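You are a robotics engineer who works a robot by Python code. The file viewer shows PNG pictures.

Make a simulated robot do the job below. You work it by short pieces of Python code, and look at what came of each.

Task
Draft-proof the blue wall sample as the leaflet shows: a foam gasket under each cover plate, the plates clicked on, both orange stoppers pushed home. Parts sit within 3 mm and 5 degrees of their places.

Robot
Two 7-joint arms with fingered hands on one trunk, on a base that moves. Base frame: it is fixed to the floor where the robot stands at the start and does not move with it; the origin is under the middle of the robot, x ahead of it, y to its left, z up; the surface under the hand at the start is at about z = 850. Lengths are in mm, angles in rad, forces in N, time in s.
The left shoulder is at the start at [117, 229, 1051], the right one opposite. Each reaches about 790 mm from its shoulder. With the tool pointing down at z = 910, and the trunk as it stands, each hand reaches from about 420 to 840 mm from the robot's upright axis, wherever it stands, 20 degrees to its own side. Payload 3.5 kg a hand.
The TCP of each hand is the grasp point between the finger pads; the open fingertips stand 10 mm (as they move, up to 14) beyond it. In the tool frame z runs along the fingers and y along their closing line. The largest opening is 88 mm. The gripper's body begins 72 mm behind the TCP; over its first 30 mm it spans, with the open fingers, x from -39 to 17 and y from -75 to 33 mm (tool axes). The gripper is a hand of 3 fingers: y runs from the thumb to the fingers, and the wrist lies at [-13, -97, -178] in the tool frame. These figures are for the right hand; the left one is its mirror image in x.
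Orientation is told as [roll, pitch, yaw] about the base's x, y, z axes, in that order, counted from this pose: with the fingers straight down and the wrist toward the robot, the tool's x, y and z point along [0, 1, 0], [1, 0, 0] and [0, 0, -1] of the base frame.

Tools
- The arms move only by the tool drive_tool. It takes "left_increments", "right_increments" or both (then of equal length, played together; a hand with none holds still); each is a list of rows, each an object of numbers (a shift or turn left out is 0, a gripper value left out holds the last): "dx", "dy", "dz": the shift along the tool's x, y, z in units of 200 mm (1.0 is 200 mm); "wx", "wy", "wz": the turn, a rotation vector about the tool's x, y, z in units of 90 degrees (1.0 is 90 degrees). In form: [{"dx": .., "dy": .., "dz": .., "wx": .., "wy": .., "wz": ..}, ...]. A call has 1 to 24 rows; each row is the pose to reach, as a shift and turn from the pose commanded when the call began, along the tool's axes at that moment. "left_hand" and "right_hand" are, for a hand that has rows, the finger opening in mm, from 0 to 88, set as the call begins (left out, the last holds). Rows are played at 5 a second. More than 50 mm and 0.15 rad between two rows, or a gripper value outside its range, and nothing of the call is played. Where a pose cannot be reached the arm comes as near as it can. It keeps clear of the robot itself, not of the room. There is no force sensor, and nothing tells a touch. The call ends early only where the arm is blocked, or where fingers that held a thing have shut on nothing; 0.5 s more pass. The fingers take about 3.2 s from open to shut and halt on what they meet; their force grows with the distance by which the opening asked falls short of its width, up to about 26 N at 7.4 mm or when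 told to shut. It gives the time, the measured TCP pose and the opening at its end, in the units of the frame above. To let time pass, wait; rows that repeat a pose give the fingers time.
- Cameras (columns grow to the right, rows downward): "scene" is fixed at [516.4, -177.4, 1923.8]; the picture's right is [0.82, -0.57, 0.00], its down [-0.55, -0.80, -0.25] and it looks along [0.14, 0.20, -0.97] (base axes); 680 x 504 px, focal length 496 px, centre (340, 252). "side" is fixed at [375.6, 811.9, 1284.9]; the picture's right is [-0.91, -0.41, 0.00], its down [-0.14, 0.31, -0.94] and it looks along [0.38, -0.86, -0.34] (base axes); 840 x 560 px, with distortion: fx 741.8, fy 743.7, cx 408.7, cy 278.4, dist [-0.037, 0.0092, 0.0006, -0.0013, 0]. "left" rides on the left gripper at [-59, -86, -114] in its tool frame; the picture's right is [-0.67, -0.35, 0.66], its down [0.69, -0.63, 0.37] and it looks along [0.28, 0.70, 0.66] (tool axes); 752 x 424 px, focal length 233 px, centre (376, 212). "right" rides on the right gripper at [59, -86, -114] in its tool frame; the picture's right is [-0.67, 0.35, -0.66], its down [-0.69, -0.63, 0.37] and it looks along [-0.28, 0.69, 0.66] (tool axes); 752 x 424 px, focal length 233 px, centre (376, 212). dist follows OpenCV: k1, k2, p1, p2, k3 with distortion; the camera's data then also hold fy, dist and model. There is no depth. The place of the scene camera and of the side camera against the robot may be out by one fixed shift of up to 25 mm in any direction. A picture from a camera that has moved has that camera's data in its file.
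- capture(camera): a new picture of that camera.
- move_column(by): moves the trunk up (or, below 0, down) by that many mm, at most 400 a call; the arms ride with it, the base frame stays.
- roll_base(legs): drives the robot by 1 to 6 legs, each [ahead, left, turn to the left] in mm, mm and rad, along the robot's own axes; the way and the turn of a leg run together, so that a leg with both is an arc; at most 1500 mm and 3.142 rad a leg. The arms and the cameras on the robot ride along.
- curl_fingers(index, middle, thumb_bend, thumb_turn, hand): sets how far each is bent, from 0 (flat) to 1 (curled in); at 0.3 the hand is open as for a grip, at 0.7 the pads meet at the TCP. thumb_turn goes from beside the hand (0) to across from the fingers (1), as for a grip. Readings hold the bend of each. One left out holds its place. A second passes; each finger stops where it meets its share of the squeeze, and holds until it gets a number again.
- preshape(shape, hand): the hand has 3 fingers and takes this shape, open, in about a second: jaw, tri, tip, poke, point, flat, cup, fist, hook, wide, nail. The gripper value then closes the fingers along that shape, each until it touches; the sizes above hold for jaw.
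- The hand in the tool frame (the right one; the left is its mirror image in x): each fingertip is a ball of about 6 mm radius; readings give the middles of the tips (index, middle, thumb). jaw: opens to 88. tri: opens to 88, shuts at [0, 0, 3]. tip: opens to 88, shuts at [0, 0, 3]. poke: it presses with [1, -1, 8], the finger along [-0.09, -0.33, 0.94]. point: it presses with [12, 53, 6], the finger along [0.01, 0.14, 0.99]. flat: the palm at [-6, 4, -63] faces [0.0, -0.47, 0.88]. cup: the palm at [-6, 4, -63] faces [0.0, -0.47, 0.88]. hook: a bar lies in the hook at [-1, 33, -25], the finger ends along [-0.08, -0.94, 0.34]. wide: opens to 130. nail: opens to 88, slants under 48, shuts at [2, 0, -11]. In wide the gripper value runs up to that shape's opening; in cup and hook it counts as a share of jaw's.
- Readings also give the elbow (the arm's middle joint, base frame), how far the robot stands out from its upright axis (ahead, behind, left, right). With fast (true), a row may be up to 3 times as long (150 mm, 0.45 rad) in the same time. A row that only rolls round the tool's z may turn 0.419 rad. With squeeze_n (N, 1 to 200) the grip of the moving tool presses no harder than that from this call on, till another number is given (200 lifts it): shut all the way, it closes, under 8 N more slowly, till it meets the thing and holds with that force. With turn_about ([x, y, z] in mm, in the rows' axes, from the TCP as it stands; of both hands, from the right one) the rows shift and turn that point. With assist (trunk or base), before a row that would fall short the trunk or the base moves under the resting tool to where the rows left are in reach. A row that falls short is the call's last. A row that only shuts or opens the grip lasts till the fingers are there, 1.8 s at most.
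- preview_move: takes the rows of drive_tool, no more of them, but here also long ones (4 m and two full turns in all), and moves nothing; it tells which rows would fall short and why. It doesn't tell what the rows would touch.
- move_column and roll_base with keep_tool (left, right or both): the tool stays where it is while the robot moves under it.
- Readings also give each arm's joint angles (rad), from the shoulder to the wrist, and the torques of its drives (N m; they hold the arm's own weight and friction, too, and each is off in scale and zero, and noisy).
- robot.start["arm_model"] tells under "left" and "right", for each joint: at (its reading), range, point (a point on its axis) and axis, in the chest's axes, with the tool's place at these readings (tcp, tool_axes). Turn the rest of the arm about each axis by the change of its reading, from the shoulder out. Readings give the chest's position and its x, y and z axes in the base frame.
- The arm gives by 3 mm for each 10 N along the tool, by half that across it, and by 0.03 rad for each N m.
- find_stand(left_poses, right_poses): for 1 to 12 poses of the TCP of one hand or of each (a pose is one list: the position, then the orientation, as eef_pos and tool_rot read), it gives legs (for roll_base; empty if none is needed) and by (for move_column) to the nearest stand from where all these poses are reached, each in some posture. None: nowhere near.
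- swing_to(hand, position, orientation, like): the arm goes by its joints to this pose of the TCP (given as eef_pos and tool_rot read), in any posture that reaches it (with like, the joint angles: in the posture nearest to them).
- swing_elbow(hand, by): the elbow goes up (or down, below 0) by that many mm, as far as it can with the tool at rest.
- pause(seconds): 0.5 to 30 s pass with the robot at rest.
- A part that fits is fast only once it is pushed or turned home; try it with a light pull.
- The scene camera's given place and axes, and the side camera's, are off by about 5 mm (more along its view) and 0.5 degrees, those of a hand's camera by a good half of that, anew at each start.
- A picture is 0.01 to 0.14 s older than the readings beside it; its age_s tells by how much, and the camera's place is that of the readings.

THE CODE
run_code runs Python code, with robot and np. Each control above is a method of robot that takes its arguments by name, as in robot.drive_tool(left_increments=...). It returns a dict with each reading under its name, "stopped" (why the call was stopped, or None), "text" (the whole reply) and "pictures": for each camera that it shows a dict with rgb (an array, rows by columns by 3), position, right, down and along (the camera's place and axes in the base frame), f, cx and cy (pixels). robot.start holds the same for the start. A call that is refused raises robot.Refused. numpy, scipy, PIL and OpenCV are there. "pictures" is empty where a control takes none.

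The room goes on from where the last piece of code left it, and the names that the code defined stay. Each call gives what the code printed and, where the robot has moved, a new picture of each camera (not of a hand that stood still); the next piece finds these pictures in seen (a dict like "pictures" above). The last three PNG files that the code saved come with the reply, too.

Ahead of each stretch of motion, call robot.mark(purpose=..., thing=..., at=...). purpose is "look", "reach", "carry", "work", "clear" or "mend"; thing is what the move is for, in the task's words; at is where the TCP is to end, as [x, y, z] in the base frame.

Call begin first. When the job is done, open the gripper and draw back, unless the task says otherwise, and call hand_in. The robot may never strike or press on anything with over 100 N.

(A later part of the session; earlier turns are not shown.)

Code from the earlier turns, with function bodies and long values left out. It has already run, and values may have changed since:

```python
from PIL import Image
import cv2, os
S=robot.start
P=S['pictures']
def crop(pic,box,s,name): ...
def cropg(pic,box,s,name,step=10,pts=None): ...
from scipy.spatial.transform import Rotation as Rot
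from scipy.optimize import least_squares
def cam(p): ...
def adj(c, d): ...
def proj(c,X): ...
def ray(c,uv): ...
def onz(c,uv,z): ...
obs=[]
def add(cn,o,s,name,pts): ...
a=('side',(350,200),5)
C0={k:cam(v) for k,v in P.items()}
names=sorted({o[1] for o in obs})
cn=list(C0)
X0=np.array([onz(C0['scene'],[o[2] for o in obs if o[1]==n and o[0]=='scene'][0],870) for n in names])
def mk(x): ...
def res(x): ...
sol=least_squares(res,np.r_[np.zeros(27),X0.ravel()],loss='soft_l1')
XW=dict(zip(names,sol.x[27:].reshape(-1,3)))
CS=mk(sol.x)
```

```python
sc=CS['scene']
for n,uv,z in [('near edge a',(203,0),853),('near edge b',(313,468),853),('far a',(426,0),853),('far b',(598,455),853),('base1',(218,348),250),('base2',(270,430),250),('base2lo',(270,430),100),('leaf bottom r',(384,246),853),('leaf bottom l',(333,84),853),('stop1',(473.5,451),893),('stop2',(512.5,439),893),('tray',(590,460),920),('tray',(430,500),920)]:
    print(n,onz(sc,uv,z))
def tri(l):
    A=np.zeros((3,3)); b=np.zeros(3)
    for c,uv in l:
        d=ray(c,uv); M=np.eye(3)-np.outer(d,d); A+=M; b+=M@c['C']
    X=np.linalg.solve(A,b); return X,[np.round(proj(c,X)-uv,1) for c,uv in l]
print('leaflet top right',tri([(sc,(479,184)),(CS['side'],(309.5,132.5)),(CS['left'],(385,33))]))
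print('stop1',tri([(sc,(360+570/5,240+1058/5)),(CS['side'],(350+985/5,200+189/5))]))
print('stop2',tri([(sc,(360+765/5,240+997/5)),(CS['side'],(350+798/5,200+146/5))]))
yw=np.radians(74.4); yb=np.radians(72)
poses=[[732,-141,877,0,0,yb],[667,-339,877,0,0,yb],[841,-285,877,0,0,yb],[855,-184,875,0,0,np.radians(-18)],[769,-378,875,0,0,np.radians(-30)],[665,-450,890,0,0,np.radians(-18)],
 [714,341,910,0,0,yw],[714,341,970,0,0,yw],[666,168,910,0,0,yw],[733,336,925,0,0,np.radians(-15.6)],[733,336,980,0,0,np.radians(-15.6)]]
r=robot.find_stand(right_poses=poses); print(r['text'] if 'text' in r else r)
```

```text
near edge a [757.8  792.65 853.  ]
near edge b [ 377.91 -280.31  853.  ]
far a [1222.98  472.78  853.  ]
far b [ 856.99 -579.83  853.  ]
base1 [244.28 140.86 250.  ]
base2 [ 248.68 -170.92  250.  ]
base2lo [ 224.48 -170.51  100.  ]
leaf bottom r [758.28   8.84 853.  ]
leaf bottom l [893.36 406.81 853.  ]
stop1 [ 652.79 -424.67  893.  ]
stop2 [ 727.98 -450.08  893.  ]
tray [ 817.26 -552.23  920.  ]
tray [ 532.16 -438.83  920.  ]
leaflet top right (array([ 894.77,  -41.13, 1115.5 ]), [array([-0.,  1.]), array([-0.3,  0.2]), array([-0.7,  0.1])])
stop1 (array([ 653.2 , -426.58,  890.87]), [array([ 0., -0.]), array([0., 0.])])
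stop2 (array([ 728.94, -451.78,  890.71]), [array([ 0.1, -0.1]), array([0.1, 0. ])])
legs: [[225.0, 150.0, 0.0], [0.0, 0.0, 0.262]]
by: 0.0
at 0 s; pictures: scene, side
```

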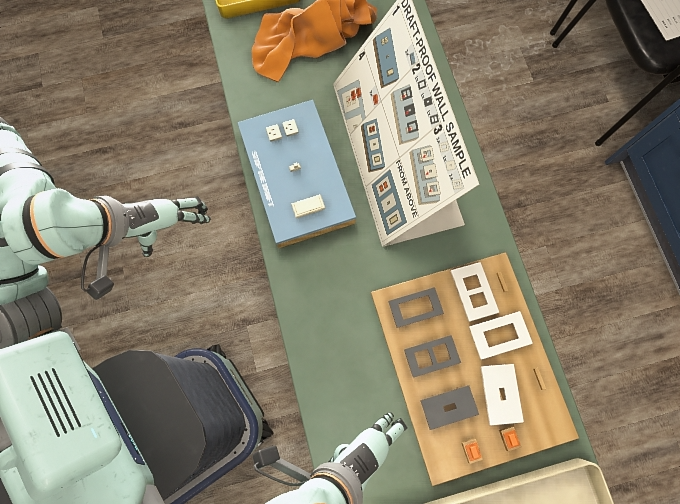

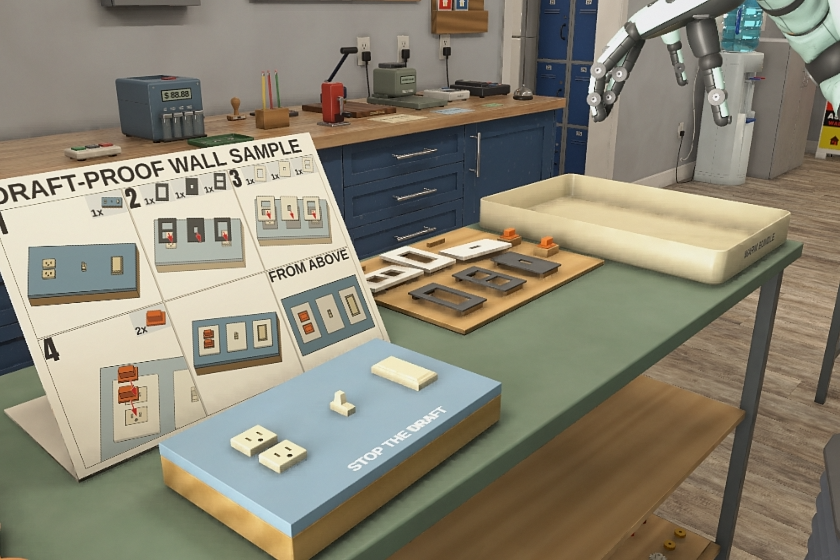

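```python
AM=S['arm_model']
R0=np.array([[0,1,0],[1,0,0],[0,0,-1]],float).T
def Rtool(rpy): return Rot.from_euler('xyz',rpy).as_matrix()@R0
def rpy_of(R): return Rot.from_matrix(R@R0.T).as_euler('xyz')
def rodr(a,t):
    K=np.array([[0,-a[2],a[1]],[a[2],0,-a[0]],[-a[1],a[0],0]]); return np.eye(3)+np.sin(t)*K+(1-np.cos(t))*K@K
MM={h:dict(at=np.array(AM[h]['at']),pt=np.array(AM[h]['point']),ax=np.array([np.array(a)/np.linalg.norm(a) for a in AM[h]['axis']]),tcp=np.array(AM[h]['tcp']),T=np.array(AM[h]['tool_axes']).T,rg=np.array(AM[h]['range'])) for h in AM}
def fk(h,q):
    m=MM[h]; R=np.eye(3); t=np.zeros(3); ps=[];axs=[]
    for i in range(7):
        ps.append(R@m['pt'][i]+t); axs.append(R@m['ax'][i])
        Ri=rodr(m['ax'][i],q[i]-m['at'][i]); t=t+R@(m['pt'][i]-Ri@m['pt'][i]); R=R@Ri
    return R@m['tcp']+t,R@m['T'],np.array(ps),np.array(axs)
def ik(h,p,R,q0,n=60):
    m=MM[h]; q=np.array(q0,float); lo,hi=m['rg'][:,0]+.03,m['rg'][:,1]-.03; mid=(lo+hi)/2
    for it in range(n):
        pp,RR,ps,ax=fk(h,q); e=np.r_[(p-pp)/300,Rot.from_matrix(R@RR.T).as_rotvec()]
        if np.linalg.norm(e)<1e-3: break
        J=np.r_[np.cross(ax,pp-ps).T/300,ax.T]
        w=np.ones(7)
        for _ in range(3):
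            Jw=J*w; dq=w*(Jw.T@np.linalg.solve(Jw@Jw.T+1e-3*np.eye(6),e))
            b=((q<=lo+1e-6)&(dq<0))|((q>=hi-1e-6)&(dq>0))
            if not b.any(): break
            w[b]=0
        dq*=min(1,.3/max(1e-9,np.abs(dq).max())); q=np.clip(q+dq,lo,hi)
    return q,np.linalg.norm(e)*300
CH=np.array(S['chest position']); CA=np.array(S['chest axes']).T
def to_chest(pose,st,dz=0):
    Rz=rodr([0,0,1],st[2]); p=Rz.T@(np.array(pose[:3])-[st[0],st[1],dz]); return CA.T@(p-CH),CA.T@Rz.T@Rtool(pose[3:])
q0=MM['right']['at']
pp,RR,ps,ax=fk('right',q0); print((CA@ps.T).T+CH)
print(np.linalg.norm(ps[1]-ps[3]),np.linalg.norm(ps[3]-ps[5]), RR.T@(ps[5]-pp), RR.T@(ps[6]-pp), RR.T@ax[6])
for st in [(0,0,0),(130,130,0),(150,180,0),(140,200,-.17),(160,250,-.34),(120,100,.26),(225,150,.262)]:
    out=[]
    for pose in poses:
        p,R=to_chest(pose,st); w=p+R@(RR.T@(ps[5]-pp)); out.append(np.linalg.norm(w-ps[1]))
    print(st,np.round(out))
```

```text
[[  96.21 -172.1  1020.9 ]
 [ 116.81 -228.71 1051.24]
 [ 147.43 -302.12 1093.97]
 [ 235.56 -456.76 1210.57]
 [ 294.17 -410.77 1271.06]
 [ 391.48 -270.7  1364.32]
 [ 424.72 -270.69 1320.53]]
302.4871071632641 287.32537305292055 [ -12.63  -96.82 -177.82] [ -12.62  -63.68 -133.96] [0.  0.6 0.8]
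(0, 0, 0) [597. 571. 723. 645. 573. 496. 752. 757. 615. 779. 785.]
(130, 130, 0) [487. 524. 642. 517. 495. 464. 570. 577. 441. 596. 604.]
(150, 180, 0) [485. 543. 648. 506. 505. 488. 524. 532. 405. 546. 554.]
(140, 200, -0.17) [533. 582. 693. 556. 549. 524. 565. 572. 452. 579. 586.]
(160, 250, -0.34) [570. 627. 733. 588. 590. 569. 565. 572. 466. 569. 577.]
(120, 100, 0.26) [447. 496. 605. 473. 461. 440. 530. 537. 397. 562. 570.]
(225, 150, 0.262) [373. 468. 545. 383. 411. 428. 418. 427. 281. 461. 470.]
at 0 s; pictures: none, as the robot has not moved
```

```python
cropg(P['scene'],(60,320,330,504),5,'a.png',20)
cropg(P['left'],(380,160,752,424),3.5,'b.png',20)
cropg(P['right'],(0,280,220,424),5,'c.png',20)
```

```text
at 0 s; pictures: a.png, b.png, c.png
```

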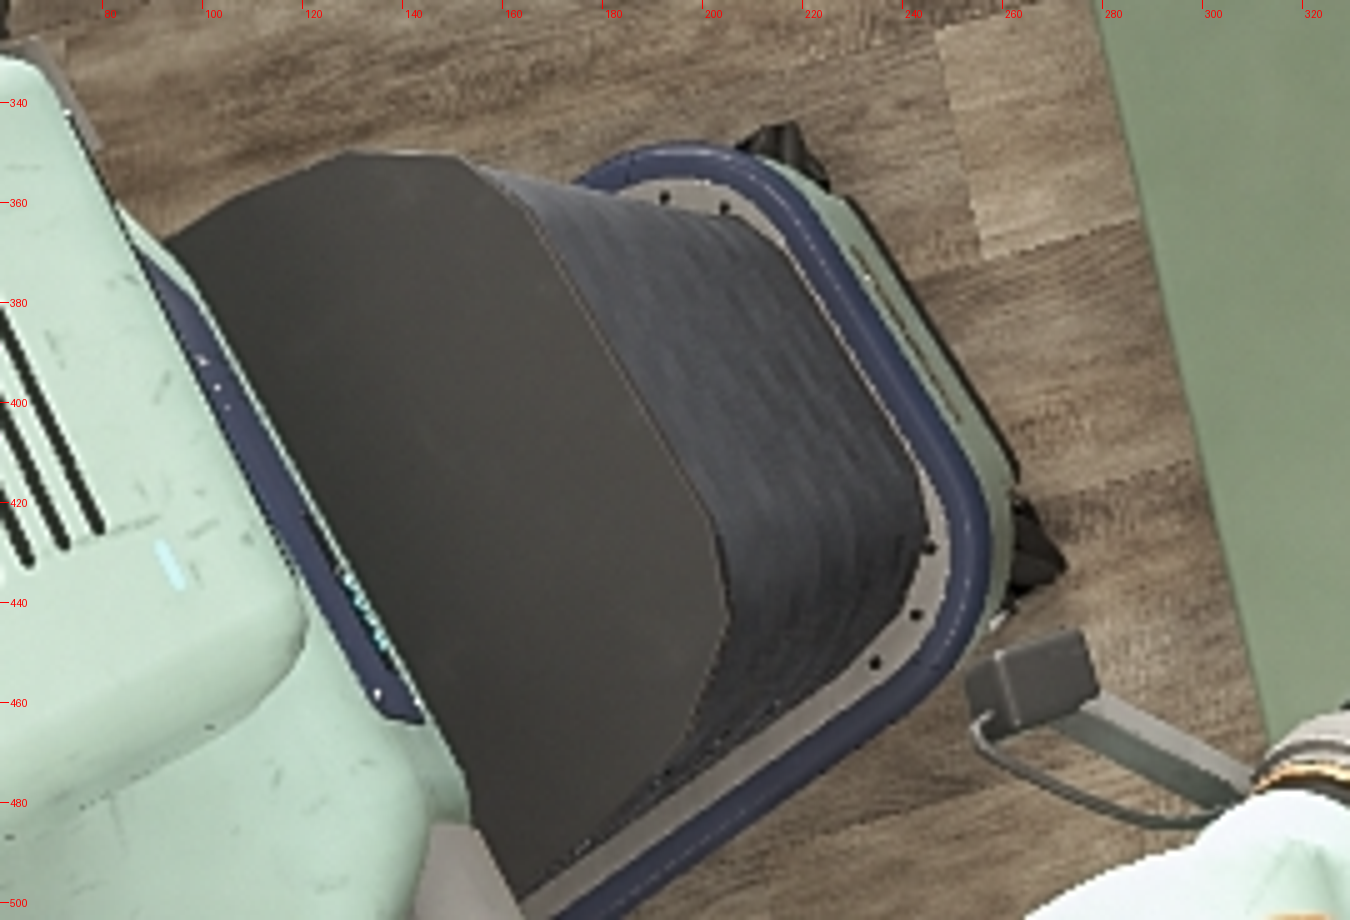

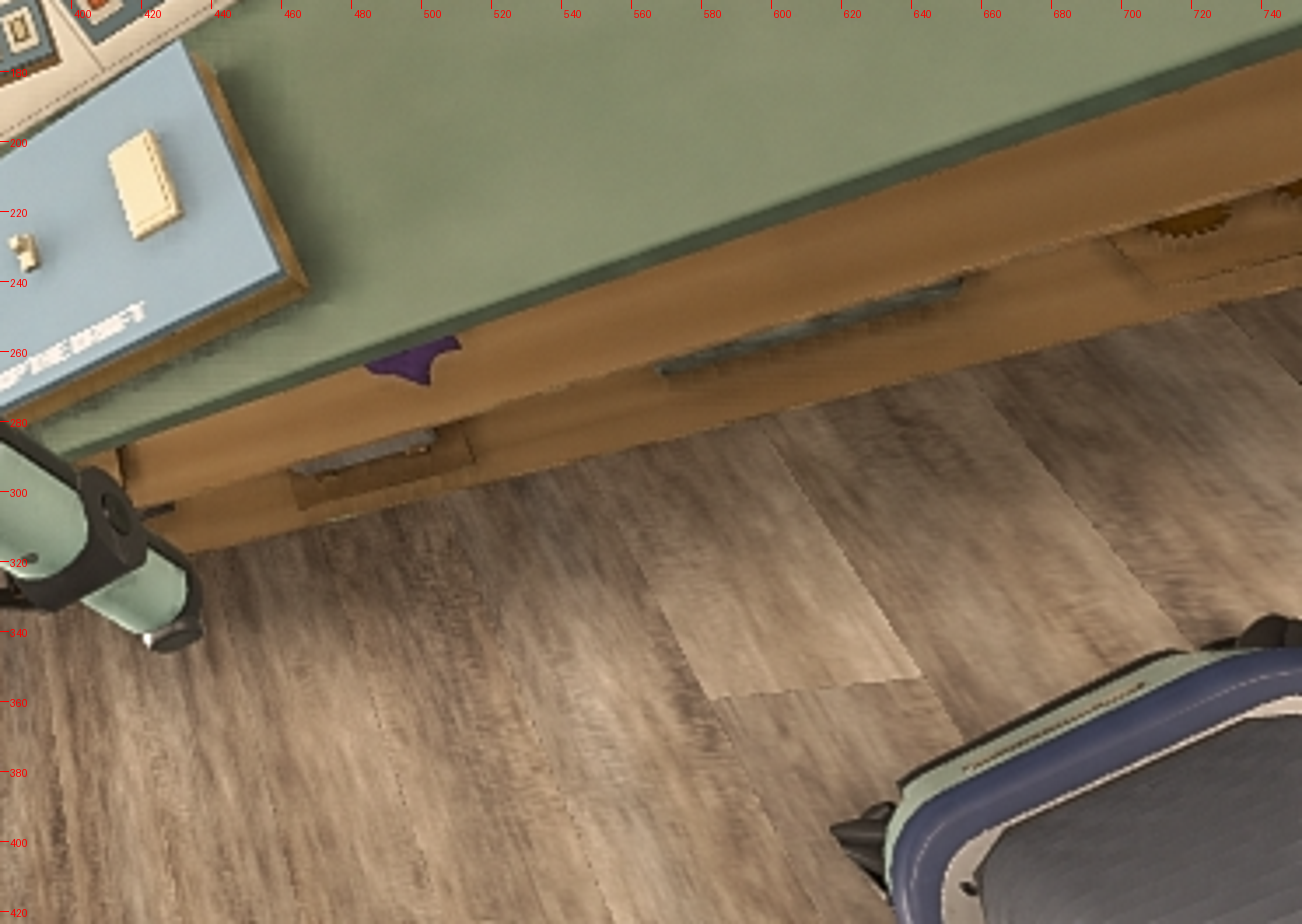

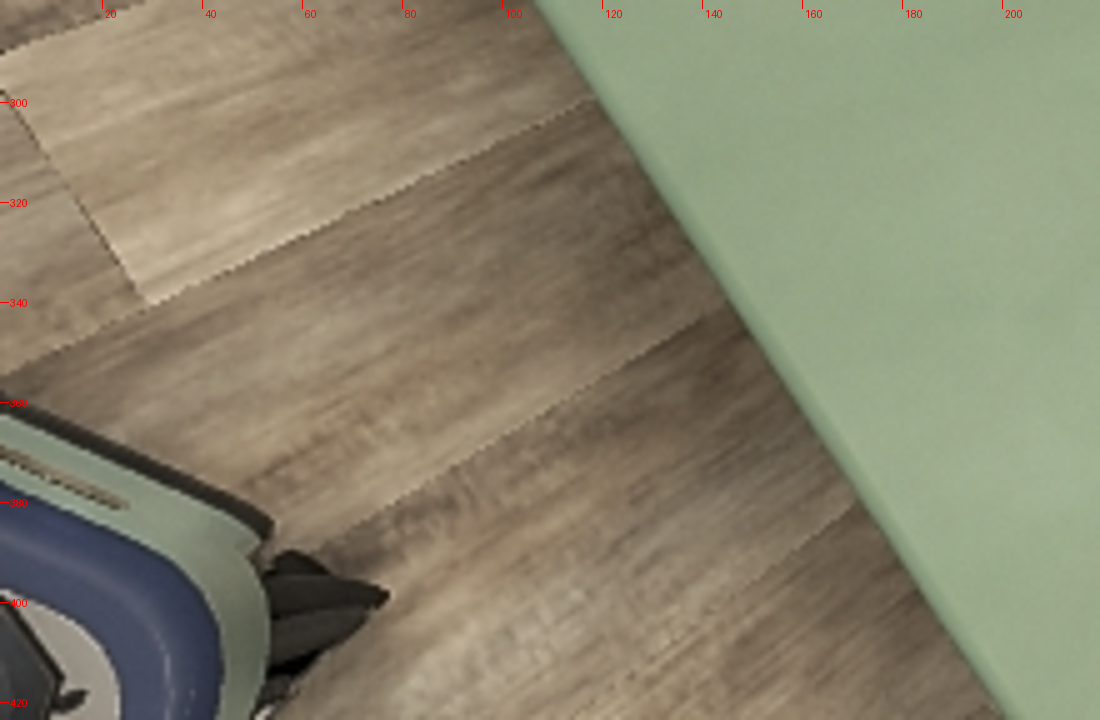

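```python
last=dict(S)
def row(p0,Rm0,p,Rm):
    d=Rm0.T@(np.asarray(p,float)-p0)/200; w=Rot.from_matrix(Rm0.T@Rm).as_rotvec()/(np.pi/2)
    return dict(dx=float(d[0]),dy=float(d[1]),dz=float(d[2]),wx=float(w[0]),wy=float(w[1]),wz=float(w[2]))
nT=np.array([.9426,-.3338]); tT=np.array([.3338,.9426])
d=np.radians
path=[[732,-141,950,0,0,yb],[732,-141,877,0,0,yb],[666,168,960,0,0,yw],[666,168,905,0,0,yw],[667,-339,960,0,0,yb],[667,-339,877,0,0,yb],[714,341,970,0,0,yw],[714,341,900,0,0,yw],
 [841,-285,950,0,0,yb],[841,-285,875,0,0,yb],[666,168,960,0,0,yw],[855,-184,950,0,0,d(-18)],[855,-184,872,0,.1,d(-18)],[714,341,970,0,0,yw]]
path2=[[769,-378,950,0,0,d(-30)],[769,-378,875,0,.1,d(-30)],[690,254,970,0,0,yw],[653,-427,960,0,0,d(-18)],[653,-427,890,0,0,d(-18)],[733,336,980,0,0,d(-15.6)],[733,336,915,0,0,d(-15.6)]]
wr=RR.T@(ps[5]-pp); sh=ps[1].copy()
best={}
for th in (10,20,30,40):
    nn=435-300*np.cos(d(th-17.4)); bb=None
    for tt in range(-100,300,10):
        st=np.r_[nn*nT+tt*tT,d(th)]
        ds=[]
        for pose in path+path2:
            p,R=to_chest(pose,st); ds.append(np.linalg.norm(p+R@wr-sh))
        if bb is None or max(ds)<bb[0]: bb=(max(ds),min(ds),st)
    print(th,bb); best[th]=bb[2]
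def prev_at(st,pth):
    p0=np.array(S['right_eef_pos']); Rm0=Rtool(S['right_tool_rot']); Rz=rodr([0,0,1],st[2])
    rows=[row(p0,Rm0,Rz.T@(np.array(q[:3])-[st[0],st[1],0]),Rz.T@Rtool(q[3:])) for q in pth]
    try: return robot.preview_move(right_increments=rows)['text']
    except robot.Refused as e: return str(e)
for th in (20,30):
    print(th); print(prev_at(best[th],path[:13])); print(prev_at(best[th],path2))
```

```text
10 (np.float64(564.2518821751033), np.float64(366.91079228229665), array([179.68,  95.49,   0.17]))
20 (np.float64(547.2434063408052), np.float64(347.4904548444215), array([167.6 ,  67.95,   0.35]))
30 (np.float64(530.7910552850066), np.float64(324.6750567925324), array([164.1 ,  37.36,   0.52]))
40 (np.float64(513.560109988803), np.float64(299.8987827063065), array([168.99,   3.8 ,   0.7 ]))
20
right hand would fall short: row 1, 2, 3, 5, 6, 7, 8, 9, 10, 11 (row 1: joint 1, 7 at its end (1 is at the shoulder); short by 230.0 mm and 0.785 rad; another posture of the arm reaches the last pose; with assist the robot looks for a place from which the rows are in reach)
right fingertips at the last pose, as now bent (base frame): [[601.0, -496.0, 867.0], [593.0, -508.0, 866.0], [520.0, -440.0, 878.0]]
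right hand would fall short: row 3, 4, 5, 6 (row 3: joint 7 at its end (1 is at the shoulder); short by 22.0 mm and 0.07 rad; another posture of the arm reaches the last pose; with assist the robot looks for a place from which the rows are in reach)
right fingertips at the last pose, as now bent (base frame): [[666.0, 35.0, 916.0], [658.0, 23.0, 915.0], [582.0, 89.0, 917.0]]
30
right hand would fall short: row 1, 2, 3, 5, 6, 7, 8, 9, 10, 11 (row 1: joint 1, 7 at its end (1 is at the shoulder); short by 261.0 mm and 0.628 rad; another posture of the arm reaches the last pose; with assist the robot looks for a place from which the rows are in reach)
right fingertips at the last pose, as now bent (base frame): [[524.0, -569.0, 867.0], [514.0, -579.0, 866.0], [454.0, -499.0, 878.0]]
right hand would fall short: row 4, 5, 6 (row 4: joint 2, 4 at its end (1 is at the shoulder); short by 276.0 mm and 0.646 rad; another posture of the arm reaches the last pose; with assist the robot looks for a place from which the rows are in reach)
right fingertips at the last pose, as now bent (base frame): [[680.0, -56.0, 916.0], [670.0, -66.0, 915.0], [607.0, 11.0, 916.0]]
at 0 s; pictures: scene, side
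```

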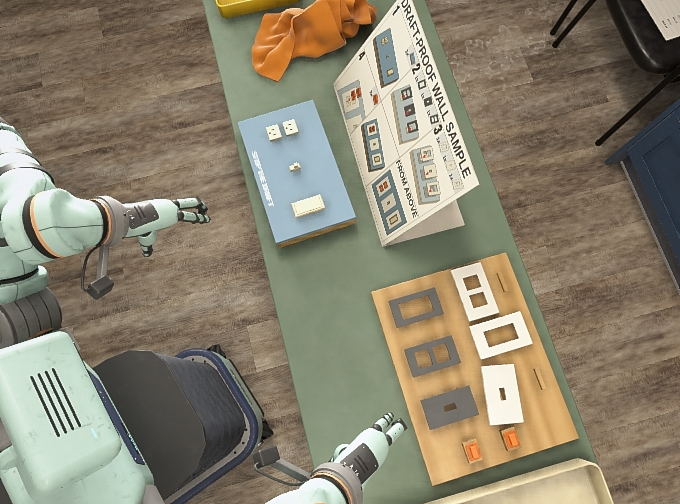

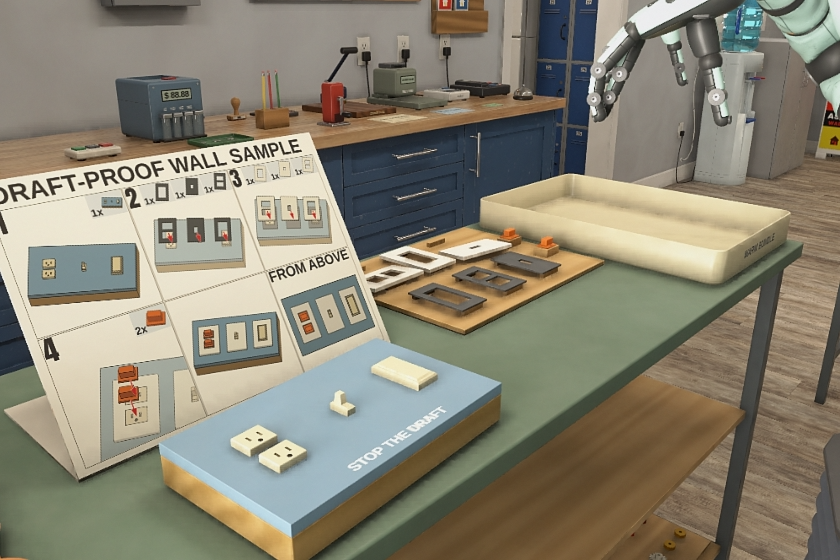

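```python
rng=np.random.default_rng(0)
def sols(h,pose,st,dz=0,N=60):
    p,R=to_chest(pose,st,dz); rg=MM[h]['rg']; out=[]
    for _ in range(N):
        q,e=ik(h,p,R,rng.uniform(rg[:,0],rg[:,1]),50)
        if e<1:
            el=CA@fk(h,q)[2][3]+CH; mg=np.min(np.minimum(q-rg[:,0],rg[:,1]-q)); out.append((q,el+[0,0,dz],mg))
    return out
import time; t0=time.time()
for pose in [path[1],path[5],path[7],path[9],path[12],path2[4],path2[6]]:
    o=sols('right',pose,best[20]); print(np.round(pose,2),len(o))
    o.sort(key=lambda a:(np.sign(a[0][5]),a[1][2]))
    for q,el,mg in o[::max(1,len(o)//7)]: print('    ',q,el.round(),round(mg,2))
print(time.time()-t0)
```

```text
[ 732.   -141.    877.      0.      0.      1.26] 41
     [ 0.62  0.77  0.61  1.92  2.59 -2.83  0.7 ] [ 230. -441.  833.] 0.03
     [ 0.51  0.93  0.52  1.92  2.35 -2.36  0.35] [ 199. -477.  859.] 0.5
     [ 2.42  2.03 -2.27  1.94  2.46 -1.04 -0.55] [ 131. -526. 1105.] 0.29
     [ 0.07  2.4  -0.35  1.89 -2.83 -0.76 -1.4 ] [ 177. -450. 1223.] 0.03
     [ 0.58  0.83  0.57  1.92 -2.83  2.61  1.53] [ 218. -456.  841.] 0.03
     [ 0.28  1.3   0.38  1.9  -1.93  1.73  2.07] [ 150. -528.  944.] 0.61
     [ 2.03  0.18  1.91  1.95  0.58  2.81 -0.65] [ 419. -187. 1073.] 0.05
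     [-1.12  1.86  1.25  1.83 -1.11  0.99  2.01] [ 133. -524. 1116.] 0.03
     [-0.03  2.54 -0.38  1.88  0.19  0.81  1.1 ] [ 197. -420. 1241.] 0.03
[ 667.   -339.    877.      0.      0.      1.26] 40
     [ 0.08  1.02  1.04  1.66  2.82 -2.73  0.19] [  89. -509.  883.] 0.04
     [ 2.46  2.49 -2.12  1.66  2.66 -1.76 -0.71] [  22. -515. 1029.] 0.07
     [ 1.94  0.82  1.93  1.68 -0.36 -2.82 -1.67] [ 384. -372. 1094.] 0.04
     [ 2.25  0.94  2.06  1.67 -1.11 -2.16 -2.12] [ 350. -383. 1169.] 0.51
     [ 0.29  2.42 -1.1   1.67 -2.45 -1.3  -1.82] [ 137. -457. 1227.] 0.14
     [-0.35  1.23  0.98  1.64 -1.86  2.01  1.39] [  30. -530.  964.] 0.81
     [-1.12  1.47  1.18  1.62 -1.14  1.45  1.35] [  18. -526. 1095.] 0.03
     [ 0.64  2.36 -1.25  1.68 -0.28  1.25  0.8 ] [ 100. -475. 1209.] 0.2
[714.  341.  900.    0.    0.    1.3] 26
     [ 1.39 -0.2   0.12  1.35  1.02 -2.22  0.4 ] [ 357. -104.  895.] 0.2
     [ 1.8   0.59 -1.15  1.37  1.75 -1.25  0.59] [ 422. -266. 1044.] 0.99
     [ 2.47  0.48 -2.27  1.36  2.83 -0.45 -0.16] [ 375. -195. 1205.] 0.03
     [ 2.58  0.37 -2.49  1.36 -2.83 -0.43 -0.62] [ 357. -159. 1221.] 0.03
     [ 2.6   0.34 -2.53  1.36 -2.71 -0.44 -0.7 ] [ 353. -152. 1223.] 0.03
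     [ 1.44 -0.36  0.36  1.35  2.32  2.26  1.77] [338. -67. 904.] 0.04
     [ 1.55  0.38 -0.68  1.36 -2.6   1.67  2.76] [ 415. -235.  962.] 0.24
     [ 2.44  0.51 -2.21  1.37 -0.7   0.48  2.85] [ 380. -203. 1199.] 0.15
     [ 2.6   0.34 -2.53  1.36  0.21  0.44  2.21] [ 353. -152. 1223.] 0.03
[ 841.   -285.    875.      0.      0.      1.26] 37
     [ 0.86  1.05  0.6   1.04  2.25 -2.66 -0.1 ] [ 266. -480.  926.] 0.2
     [ 0.78  1.61 -0.43  1.03  2.73 -1.69 -0.76] [ 202. -526. 1038.] 0.13
     [-0.91  2.33  0.29  0.86 -2.49 -1.5  -1.33] [ 247. -473. 1130.] 0.24
     [ 0.73  1.55 -0.27  1.03 -1.58  1.76  1.36] [ 203. -526. 1024.] 0.99
     [ 1.8   0.76  1.91  1.06  0.9   2.64 -0.18] [ 392. -367. 1054.] 0.23
     [ 1.51  1.74 -1.52  1.06 -0.96  1.49  1.26] [ 209. -517. 1093.] 0.82
     [ 2.1   1.69 -2.33  1.04 -0.69  1.42  1.15] [ 222. -504. 1123.] 0.23
     [2.18 1.   2.46 1.04 0.65 1.88 0.29] [ 352. -397. 1145.] 0.11
[ 855.   -184.    872.      0.      0.1    -0.31] 39
     [ 1.22  0.22  0.93  1.74  0.36 -2.4   0.63] [ 371. -260.  863.] 0.46
     [ 1.52  0.06  1.3   1.75 -0.22 -2.01  0.11] [ 401. -195.  926.] 0.47
     [ 0.76  1.4  -0.19  1.71  1.59 -1.89  1.61] [ 224. -516.  986.] 0.8
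     [-1.12  2.15  1.25  1.58  1.71 -1.23  1.52] [ 216. -493. 1122.] 0.03
     [-0.38  2.54  0.1   1.62  2.06 -0.66  1.31] [ 248. -415. 1212.] 0.03
     [ 0.93  1.59 -0.53  1.72 -2.49  1.64 -2.52] [ 217. -521. 1041.] 0.38
     [-1.03  2.16  1.14  1.59 -2.08  1.21 -2.29] [ 217. -491. 1128.] 0.12
     [-0.42  2.42  0.25  1.62 -1.62  0.8  -2.16] [ 237. -441. 1195.] 0.15
[ 653.   -427.    890.      0.      0.     -0.31] 23
     [ 0.25  0.77  1.32  2.03  1.92 -2.83  1.2 ] [ 113. -466.  820.] 0.03
     [ 1.34  0.68  1.66  2.03  0.59 -2.81 -0.1 ] [ 364. -385.  933.] 0.05
     [ 1.61  0.71  1.75  2.03  0.   -2.36 -0.68] [ 388. -372. 1002.] 0.48
     [ 1.83  0.76  1.81  2.03 -0.34 -2.05 -1.01] [ 392. -365. 1065.] 0.49
     [1.33 0.67 1.66 2.03 1.22 2.83 0.54] [ 362. -385.  931.] 0.03
     [1.34 0.68 1.66 2.03 1.23 2.82 0.54] [ 363. -385.  933.] 0.04
     [-0.96  1.11  1.27  2.   -2.19  1.29 -2.97] [ -71. -498. 1039.] 0.03
     [2.73 1.01 1.91 2.01 1.47 0.98 0.88] [ 275. -380. 1260.] 0.24
[733.   336.   915.     0.     0.    -0.27] 28
     [ 1.6  -0.34  0.06  1.03  0.34 -2.51  1.97] [347. -52. 946.] 0.06
     [ 1.6  -0.3  -0.02  1.03  0.47 -2.56  2.05] [353. -60. 946.] 0.1
     [ 1.64 -0.11 -0.36  1.03  1.06 -2.74  2.41] [381. -97. 960.] 0.12
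     [ 2.46  0.19 -2.14  1.05  2.34 -1.51  2.25] [ 365. -109. 1177.] 0.43
     [ 1.69  0.01 -0.57  1.04  2.13  2.73 -2.94] [ 396. -118.  979.] 0.06
     [ 2.08  0.28 -1.41  1.05 -2.7   2.11 -2.07] [ 409. -153. 1094.] 0.17
     [ 2.33  0.26 -1.87  1.05 -2.05  1.72 -1.82] [ 386. -133. 1153.] 0.64
2.87158203125
at 0 s; pictures: none, as the robot has not moved
```

```python
My=np.diag([1,-1,1.]); Mx=np.diag([-1,1,1.])
def prev_mirror(st,pth):
    p0=np.array(S['left_eef_pos']); Rm0=Rtool(S['left_tool_rot']); Rz=rodr([0,0,1],st[2])
    rows=[row(p0,Rm0,My@Rz.T@(np.array(q[:3])-[st[0],st[1],0]),My@Rz.T@Rtool(q[3:])@Mx) for q in pth]
    try: return robot.preview_move(left_increments=rows)
    except robot.Refused as e: return {'text':str(e)}
for th in (10,20,30):
    r=prev_mirror(best[th],path[:13])
    print(th); print(r['text'].split('\n')[0]); print(prev_mirror(best[th],path2)['text'].split('\n')[0])
print(r.keys())
def bestA(pose,st,dz=0):
    o=[a for a in sols('right',pose,st,dz,80) if a[0][5]<-.3 and a[0][4]>0 and a[1][2]>960 and a[0][2]<.8 and a[0][0]>0]
    return max(o,key=lambda a:a[2]) if o else None
for th in (10,30):
  for pose in [path[1],path[3],path[5],path[7],path[9],path[12],path2[1],path2[4],path2[6]]:
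    print(th,np.round(pose,2),bestA(pose,best[th]))
```

```text
10
every row is in reach
left hand would fall short: row 6 (row 6: the arm would meet the robot's body; short by 18.0 mm and 0.0 rad; another posture of the arm reaches the last pose; with assist the robot looks for a place from which the rows are in reach)
20
every row is in reach
left hand would fall short: row 4, 5, 6 (row 4: joint 2 at its end (1 is at the shoulder); short by 163.0 mm and 0.384 rad; another posture of the arm reaches the last pose; with assist the robot looks for a place from which the rows are in reach)
30
every row is in reach
left hand would fall short: row 4, 5, 6 (row 4: joint 2, 4 at its end (1 is at the shoulder); short by 274.0 mm and 0.646 rad; another posture of the arm reaches the last pose; with assist the robot looks for a place from which the rows are in reach)
dict_keys(['stopped', 'text', 'every row is in reach', 'left fingertips at the last pose, as now bent (base frame)', 'pictures'])
10 [ 732.   -141.    877.      0.      0.      1.26] (array([ 0.65,  1.34, -0.04,  1.83,  2.28, -1.64, -0.1 ]), array([ 213.59, -516.32,  963.83]), np.float64(0.5832085504327904))
10 [666.  168.  905.    0.    0.    1.3] (array([ 1.44,  0.8 , -0.75,  1.99,  1.8 , -1.61,  0.74]), array([ 388.47, -361.26,  973.31]), np.float64(0.5229911467178905))
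10 [ 667.   -339.    877.      0.      0.      1.26] (array([ 2.57,  2.22, -2.36,  1.59,  2.73, -1.59, -0.86]), array([  92.9 , -529.81, 1067.39]), np.float64(0.13557209289492933))
10 [714.  341.  900.    0.    0.    1.3] (array([ 2.06,  0.45, -1.5 ,  1.26,  2.  , -0.96,  0.4 ]), array([ 416.49, -202.77, 1101.97]), np.float64(0.8477005961279942))
10 [ 841.   -285.    875.      0.      0.      1.26] (array([ 1.08,  1.17, -0.08,  0.88,  2.32, -2.16, -0.48]), array([ 295.75, -474.42,  974.84]), np.float64(0.5406138427733964))
10 [ 855.   -184.    872.      0.      0.1    -0.31] (array([ 1.09,  1.24, -0.47,  1.62,  1.55, -1.89,  1.56]), array([ 289.01, -480.63,  981.36]), np.float64(0.8889339635746873))
10 [ 769.   -378.    875.      0.      0.1    -0.52] (array([ 1.8 ,  1.96, -1.72,  1.72,  1.7 , -1.15,  1.28]), array([ 148.45, -522.39, 1119.  ]), np.float64(0.603441480367586))
10 [ 653.   -427.    890.      0.      0.     -0.31] (array([ 0.98,  2.45, -1.32,  1.98,  1.95, -0.44,  0.57]), array([  53.1 , -467.53, 1209.98]), np.float64(0.11741947349520032))
10 [733.   336.   915.     0.     0.    -0.27] (array([ 2.19,  0.09, -1.5 ,  0.93,  1.92, -1.95,  2.37]), array([ 383.58,  -93.74, 1105.66]), np.float64(0.4927208503704471))
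30 [ 732.   -141.    877.      0.      0.      1.26] (array([ 1.78,  2.26, -1.73,  2.05,  2.53, -0.96, -0.61]), array([  60.05, -515.95, 1122.77]), np.float64(0.30961896974504644))
30 [666.  168.  905.    0.    0.    1.3] (array([ 1.25,  1.18, -0.62,  2.16,  1.79, -1.55,  0.89]), array([ 318.77, -459.22,  993.18]), np.float64(0.34890587966891706))
30 [ 667.   -339.    877.      0.      0.      1.26] None
30 [714.  341.  900.    0.    0.    1.3] (array([ 1.65,  0.73, -0.98,  1.49,  1.67, -1.4 ,  0.72]), array([ 410.14, -320.9 , 1016.35]), np.float64(1.0261706880335137))
30 [ 841.   -285.    875.      0.      0.      1.26] (array([ 0.1 ,  1.44,  0.54,  1.15,  2.51, -1.9 , -0.52]), array([ 126.61, -539.08,  989.35]), np.float64(0.3547288249825655))
30 [ 855.   -184.    872.      0.      0.1    -0.31] (array([ 0.23,  1.52,  0.26,  1.8 ,  1.63, -1.82,  1.66]), array([ 147.8 , -537.87, 1005.97]), np.float64(0.7141509004391762))
30 [ 769.   -378.    875.      0.      0.1    -0.52] (array([ 1.13,  2.43, -1.49,  1.87,  1.8 , -0.77,  1.2 ]), array([  41.38, -477.6 , 1192.01]), np.float64(0.1397996755297921))
30 [ 653.   -427.    890.      0.      0.     -0.31] None
30 [733.   336.   915.     0.     0.    -0.27] (array([ 2.4 ,  0.4 , -2.09,  1.18,  2.25, -1.61,  2.4 ]), array([ 384.45, -170.71, 1180.83]), np.float64(0.4774738130712355))
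at 0 s; pictures: scene, side
```

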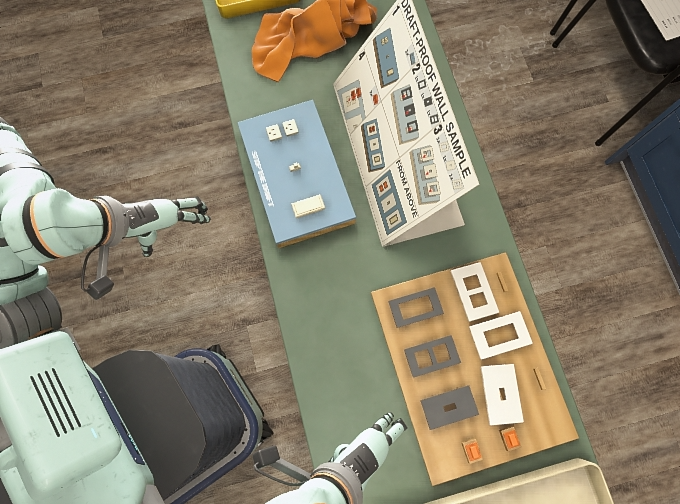

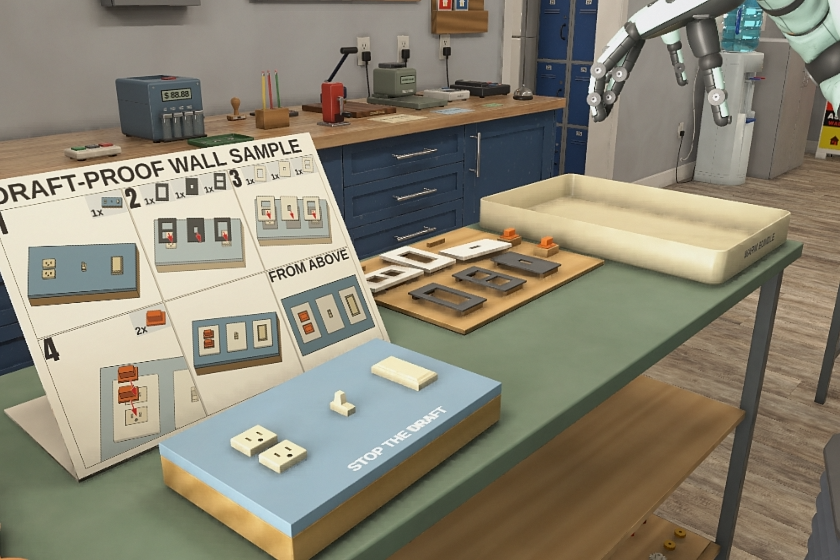

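```python
path3=[[769,-378,950,0,0,d(-30)],[769,-378,875,0,.1,d(-30)],[690,254,960,0,0,yw],[653,-427,950,0,0,d(-18)],[653,-427,890,0,0,d(-18)],[733,336,945,0,0,d(-15.6)],[733,336,915,0,0,d(-15.6)],[729,-452,890,0,0,d(-18)],[695,347,945,0,0,d(-15.6)],[695,347,915,0,0,d(-15.6)]]
for th,tt in [(8,150),(10,150),(10,170),(13,150),(13,175),(16,170),(16,190)]:
    nn=435-300*np.cos(d(th-17.4)); st=np.r_[nn*nT+tt*tT,d(th)]
    ds=[]
    for pose in path+path3:
        p,R=to_chest(pose,st); ds.append(np.linalg.norm(p+R@wr-sh))
    print(th,tt,st,round(max(ds)),prev_mirror(st,path[:13])['text'].split('\n')[0][:150],'|',prev_mirror(st,path3)['text'].split('\n')[0][:150])
```

```text
8 150 [181.12  94.98   0.14] 567 every row is in reach | row 9 goes too far
10 150 [179.68  95.49   0.17] 564 every row is in reach | row 9 goes too far
10 170 [186.35 114.34   0.17] 568 every row is in reach | row 9 goes too far
13 150 [178.15  96.03   0.23] 561 every row is in reach | row 9 goes too far
13 175 [186.5  119.6    0.23] 566 every row is in reach | row 9 goes too far
16 170 [184.08 115.15   0.28] 562 every row is in reach | row 9 goes too far
16 190 [190.76 134.     0.28] 567 left hand would fall short: row 5 (row 5: joint 5 at its end (1 is at the shoulder); short by 18.0 mm and 0.0 rad; another posture of the arm reaches  | row 9 goes too far
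at 0 s; pictures: scene, side
```

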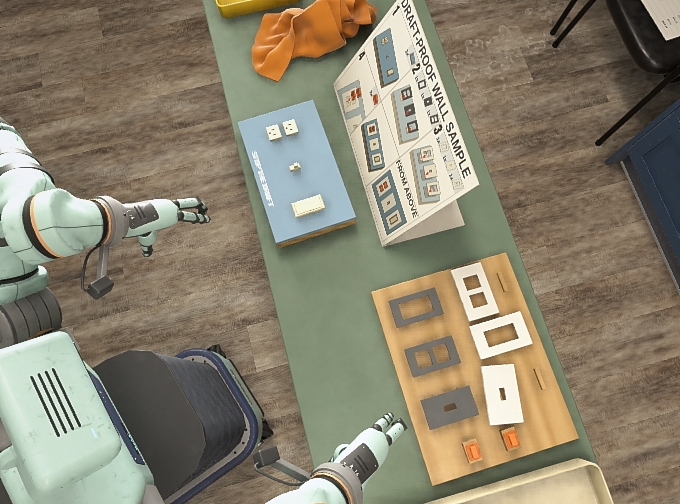

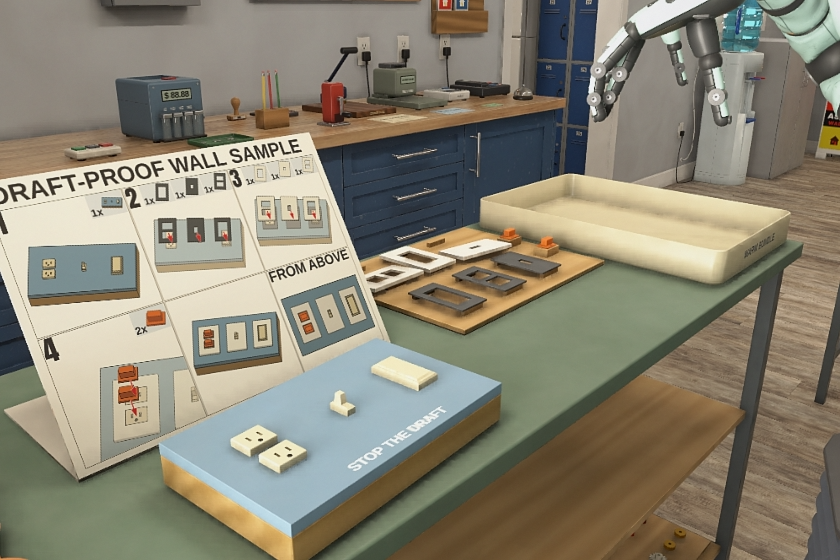

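```python
for th,tt in [(6,160),(8,150),(10,150),(10,170),(13,150),(13,175)]:
    nn=435-300*np.cos(d(th-17.4)); st=np.r_[nn*nT+tt*tT,d(th)]
    print(th,tt,st,prev_mirror(st,path3[:7]+path3[8:])['text'].split('\n')[0][:150])
```

```text
6 160 [186.24 103.78   0.1 ] left hand would fall short: row 6, 7, 8, 9 (row 6: the arm would meet the robot's body; short by 30.0 mm and 0.0 rad; no clear posture reaches the las
8 150 [181.12  94.98   0.14] left hand would fall short: row 6, 7, 8, 9 (row 6: the arm would meet the robot's body; short by 24.0 mm and 0.0 rad; no clear posture reaches the las
10 150 [179.68  95.49   0.17] left hand would fall short: row 8 (row 8: the arm would meet the robot's body; short by 11.0 mm and 0.0 rad; another posture of the arm reaches the la
10 170 [186.35 114.34   0.17] every row is in reach
13 150 [178.15  96.03   0.23] every row is in reach
13 175 [186.5  119.6    0.23] every row is in reach
at 0 s; pictures: scene, side
```

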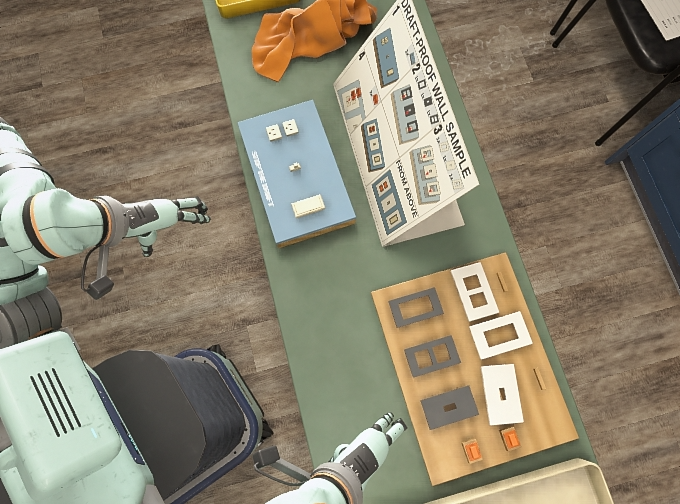

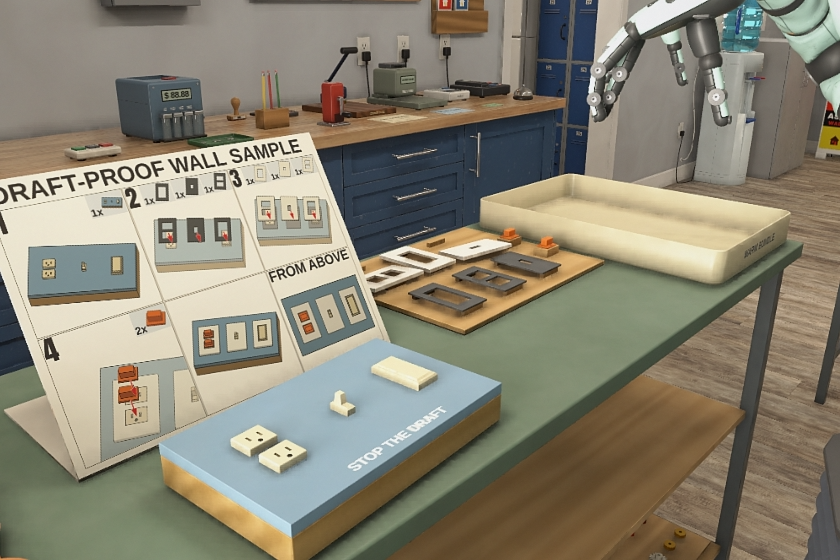

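```python
ST=np.array([182,110,d(13)])
tgt=[700,-200,1040,0,0,yb]
b=bestA(tgt,ST); print(b)
Rz=rodr([0,0,1],ST[2]); pr=Rz.T@(np.array(tgt[:3])-[ST[0],ST[1],0]); print(pr)
robot.mark(purpose='reach',thing='foam gasket for the rocker switch',at=[float(v) for v in pr])
r=robot.swing_to(hand='right',position=[float(v) for v in pr],orientation=[0,0,float(yb-ST[2])],like=[float(v) for v in b[0]])
print(r['text'])
```

```text
(array([ 2.7 ,  2.06, -2.02,  1.71,  2.82, -1.8 , -0.22]), array([ 130.62, -525.17, 1109.09]), np.float64(0.0375816120597956))
[ 434.99 -418.58 1040.  ]
t: 5.3
left_eef_pos: [431.1, 142.5, 1188.3]
left_tool_rot: [0.0, 0.002, 0.003]
left_gripper_width: 87.7
left_shape: jaw
left_bend: [0.3, 0.3, 0.3, 0.97]
left_fingertips: [[-4.4, 48.4, 2.8], [8.9, 50.1, 2.3], [0.0, -50.0, 0.7]]
left_joint angles: [2.613, 1.297, -1.272, 1.897, 2.609, -2.192, 1.979]
left_joint torques: [7.2, -0.72, 3.83, -4.74, -0.13, -0.11, 0.06]
left_elbow: [266.2, 411.6, 1243.5]
right_eef_pos: [435.7, -419.4, 1039.6]
right_tool_rot: [0.001, 0.004, 1.028]
right_gripper_width: 87.8
right_shape: jaw
right_bend: [0.3, 0.3, 0.3, 0.97]
right_fingertips: [[4.5, 49.6, 1.7], [-9.3, 50.3, 3.1], [-0.8, -49.4, 0.9]]
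right_joint angles: [2.552, 2.056, -1.871, 1.726, 2.841, -1.792, -0.223]
right_joint torques: [4.84, -5.96, 5.78, -0.75, 0.21, 0.29, 0.05]
right_elbow: [124.3, -526.4, 1113.4]
trunk travel left (down, up): [-119.0, 336.0]
robot x, y, heading: [-0.7, 0.1, -0.005]
stands out: [495.0, 239.0, 470.0, 591.0]
chest position: [61.8, -0.7, 1030.9]
chest axes: [[0.9554, 0.0003, -0.2955], [0.0, 1.0, 0.0009], [0.2955, -0.0009, 0.9554]]
at 5 s; pictures: scene, right, side
```

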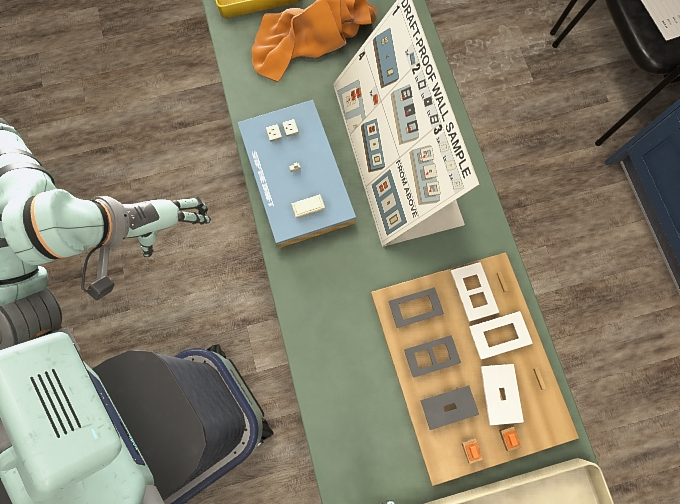

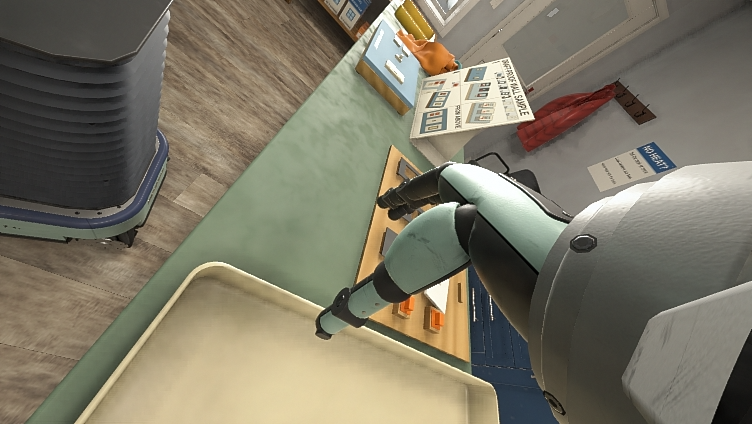

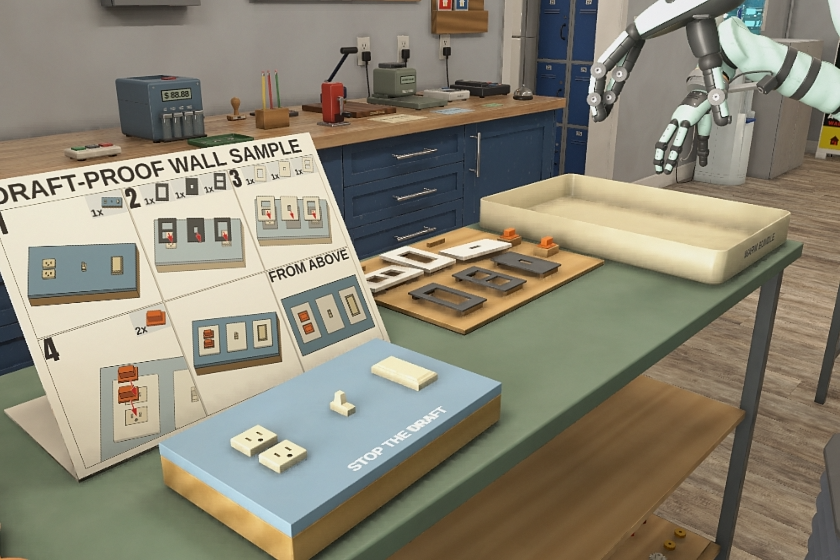

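```python
PICS=[]  # (tag, camera name, picture, readings)
for k in P: PICS.append(('start',k,P[k],S))
for k in seen: PICS.append(('swing',k,seen[k],r))
robot.mark(purpose='reach',thing='foam gasket for the rocker switch',at=[700,-200,1040])
r=robot.roll_base(legs=[[193.5,89,float(ST[2])]]); last=r
print(r['text'])
```

```text
t: 7.6
left_eef_pos: [568.5, 347.4, 1189.0]
left_tool_rot: [0.0, 0.001, 0.228]
left_gripper_width: 87.7
left_shape: jaw
left_bend: [0.3, 0.3, 0.3, 0.97]
left_fingertips: [[-4.4, 48.4, 2.8], [8.9, 50.1, 2.3], [0.0, -50.0, 0.7]]
left_joint angles: [2.613, 1.297, -1.272, 1.897, 2.611, -2.192, 1.979]
left_joint torques: [6.67, 0.03, 3.64, -4.33, -0.27, 0.01, 0.06]
left_elbow: [345.5, 568.6, 1243.6]
right_eef_pos: [698.6, -198.1, 1040.2]
right_tool_rot: [-0.001, 0.002, 1.259]
right_gripper_width: 87.8
right_shape: jaw
right_bend: [0.3, 0.3, 0.3, 0.97]
right_fingertips: [[4.5, 49.6, 1.7], [-9.3, 50.3, 3.1], [-0.8, -49.4, 0.9]]
right_joint angles: [2.552, 2.058, -1.871, 1.726, 2.841, -1.792, -0.223]
right_joint torques: [4.66, -6.33, 5.56, -0.85, 0.16, 0.38, 0.01]
right_elbow: [424.3, -371.0, 1110.7]
trunk travel left (down, up): [-118.0, 336.0]
robot x, y, heading: [180.1, 108.0, 0.234]
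stands out: [495.0, 265.0, 470.0, 591.0]
chest position: [241.3, 123.3, 1030.3]
chest axes: [[0.9306, 0.2166, -0.2952], [-0.2264, 0.974, 0.0009], [0.2877, 0.066, 0.9554]]
at 8 s; pictures: scene, right, left, side
```

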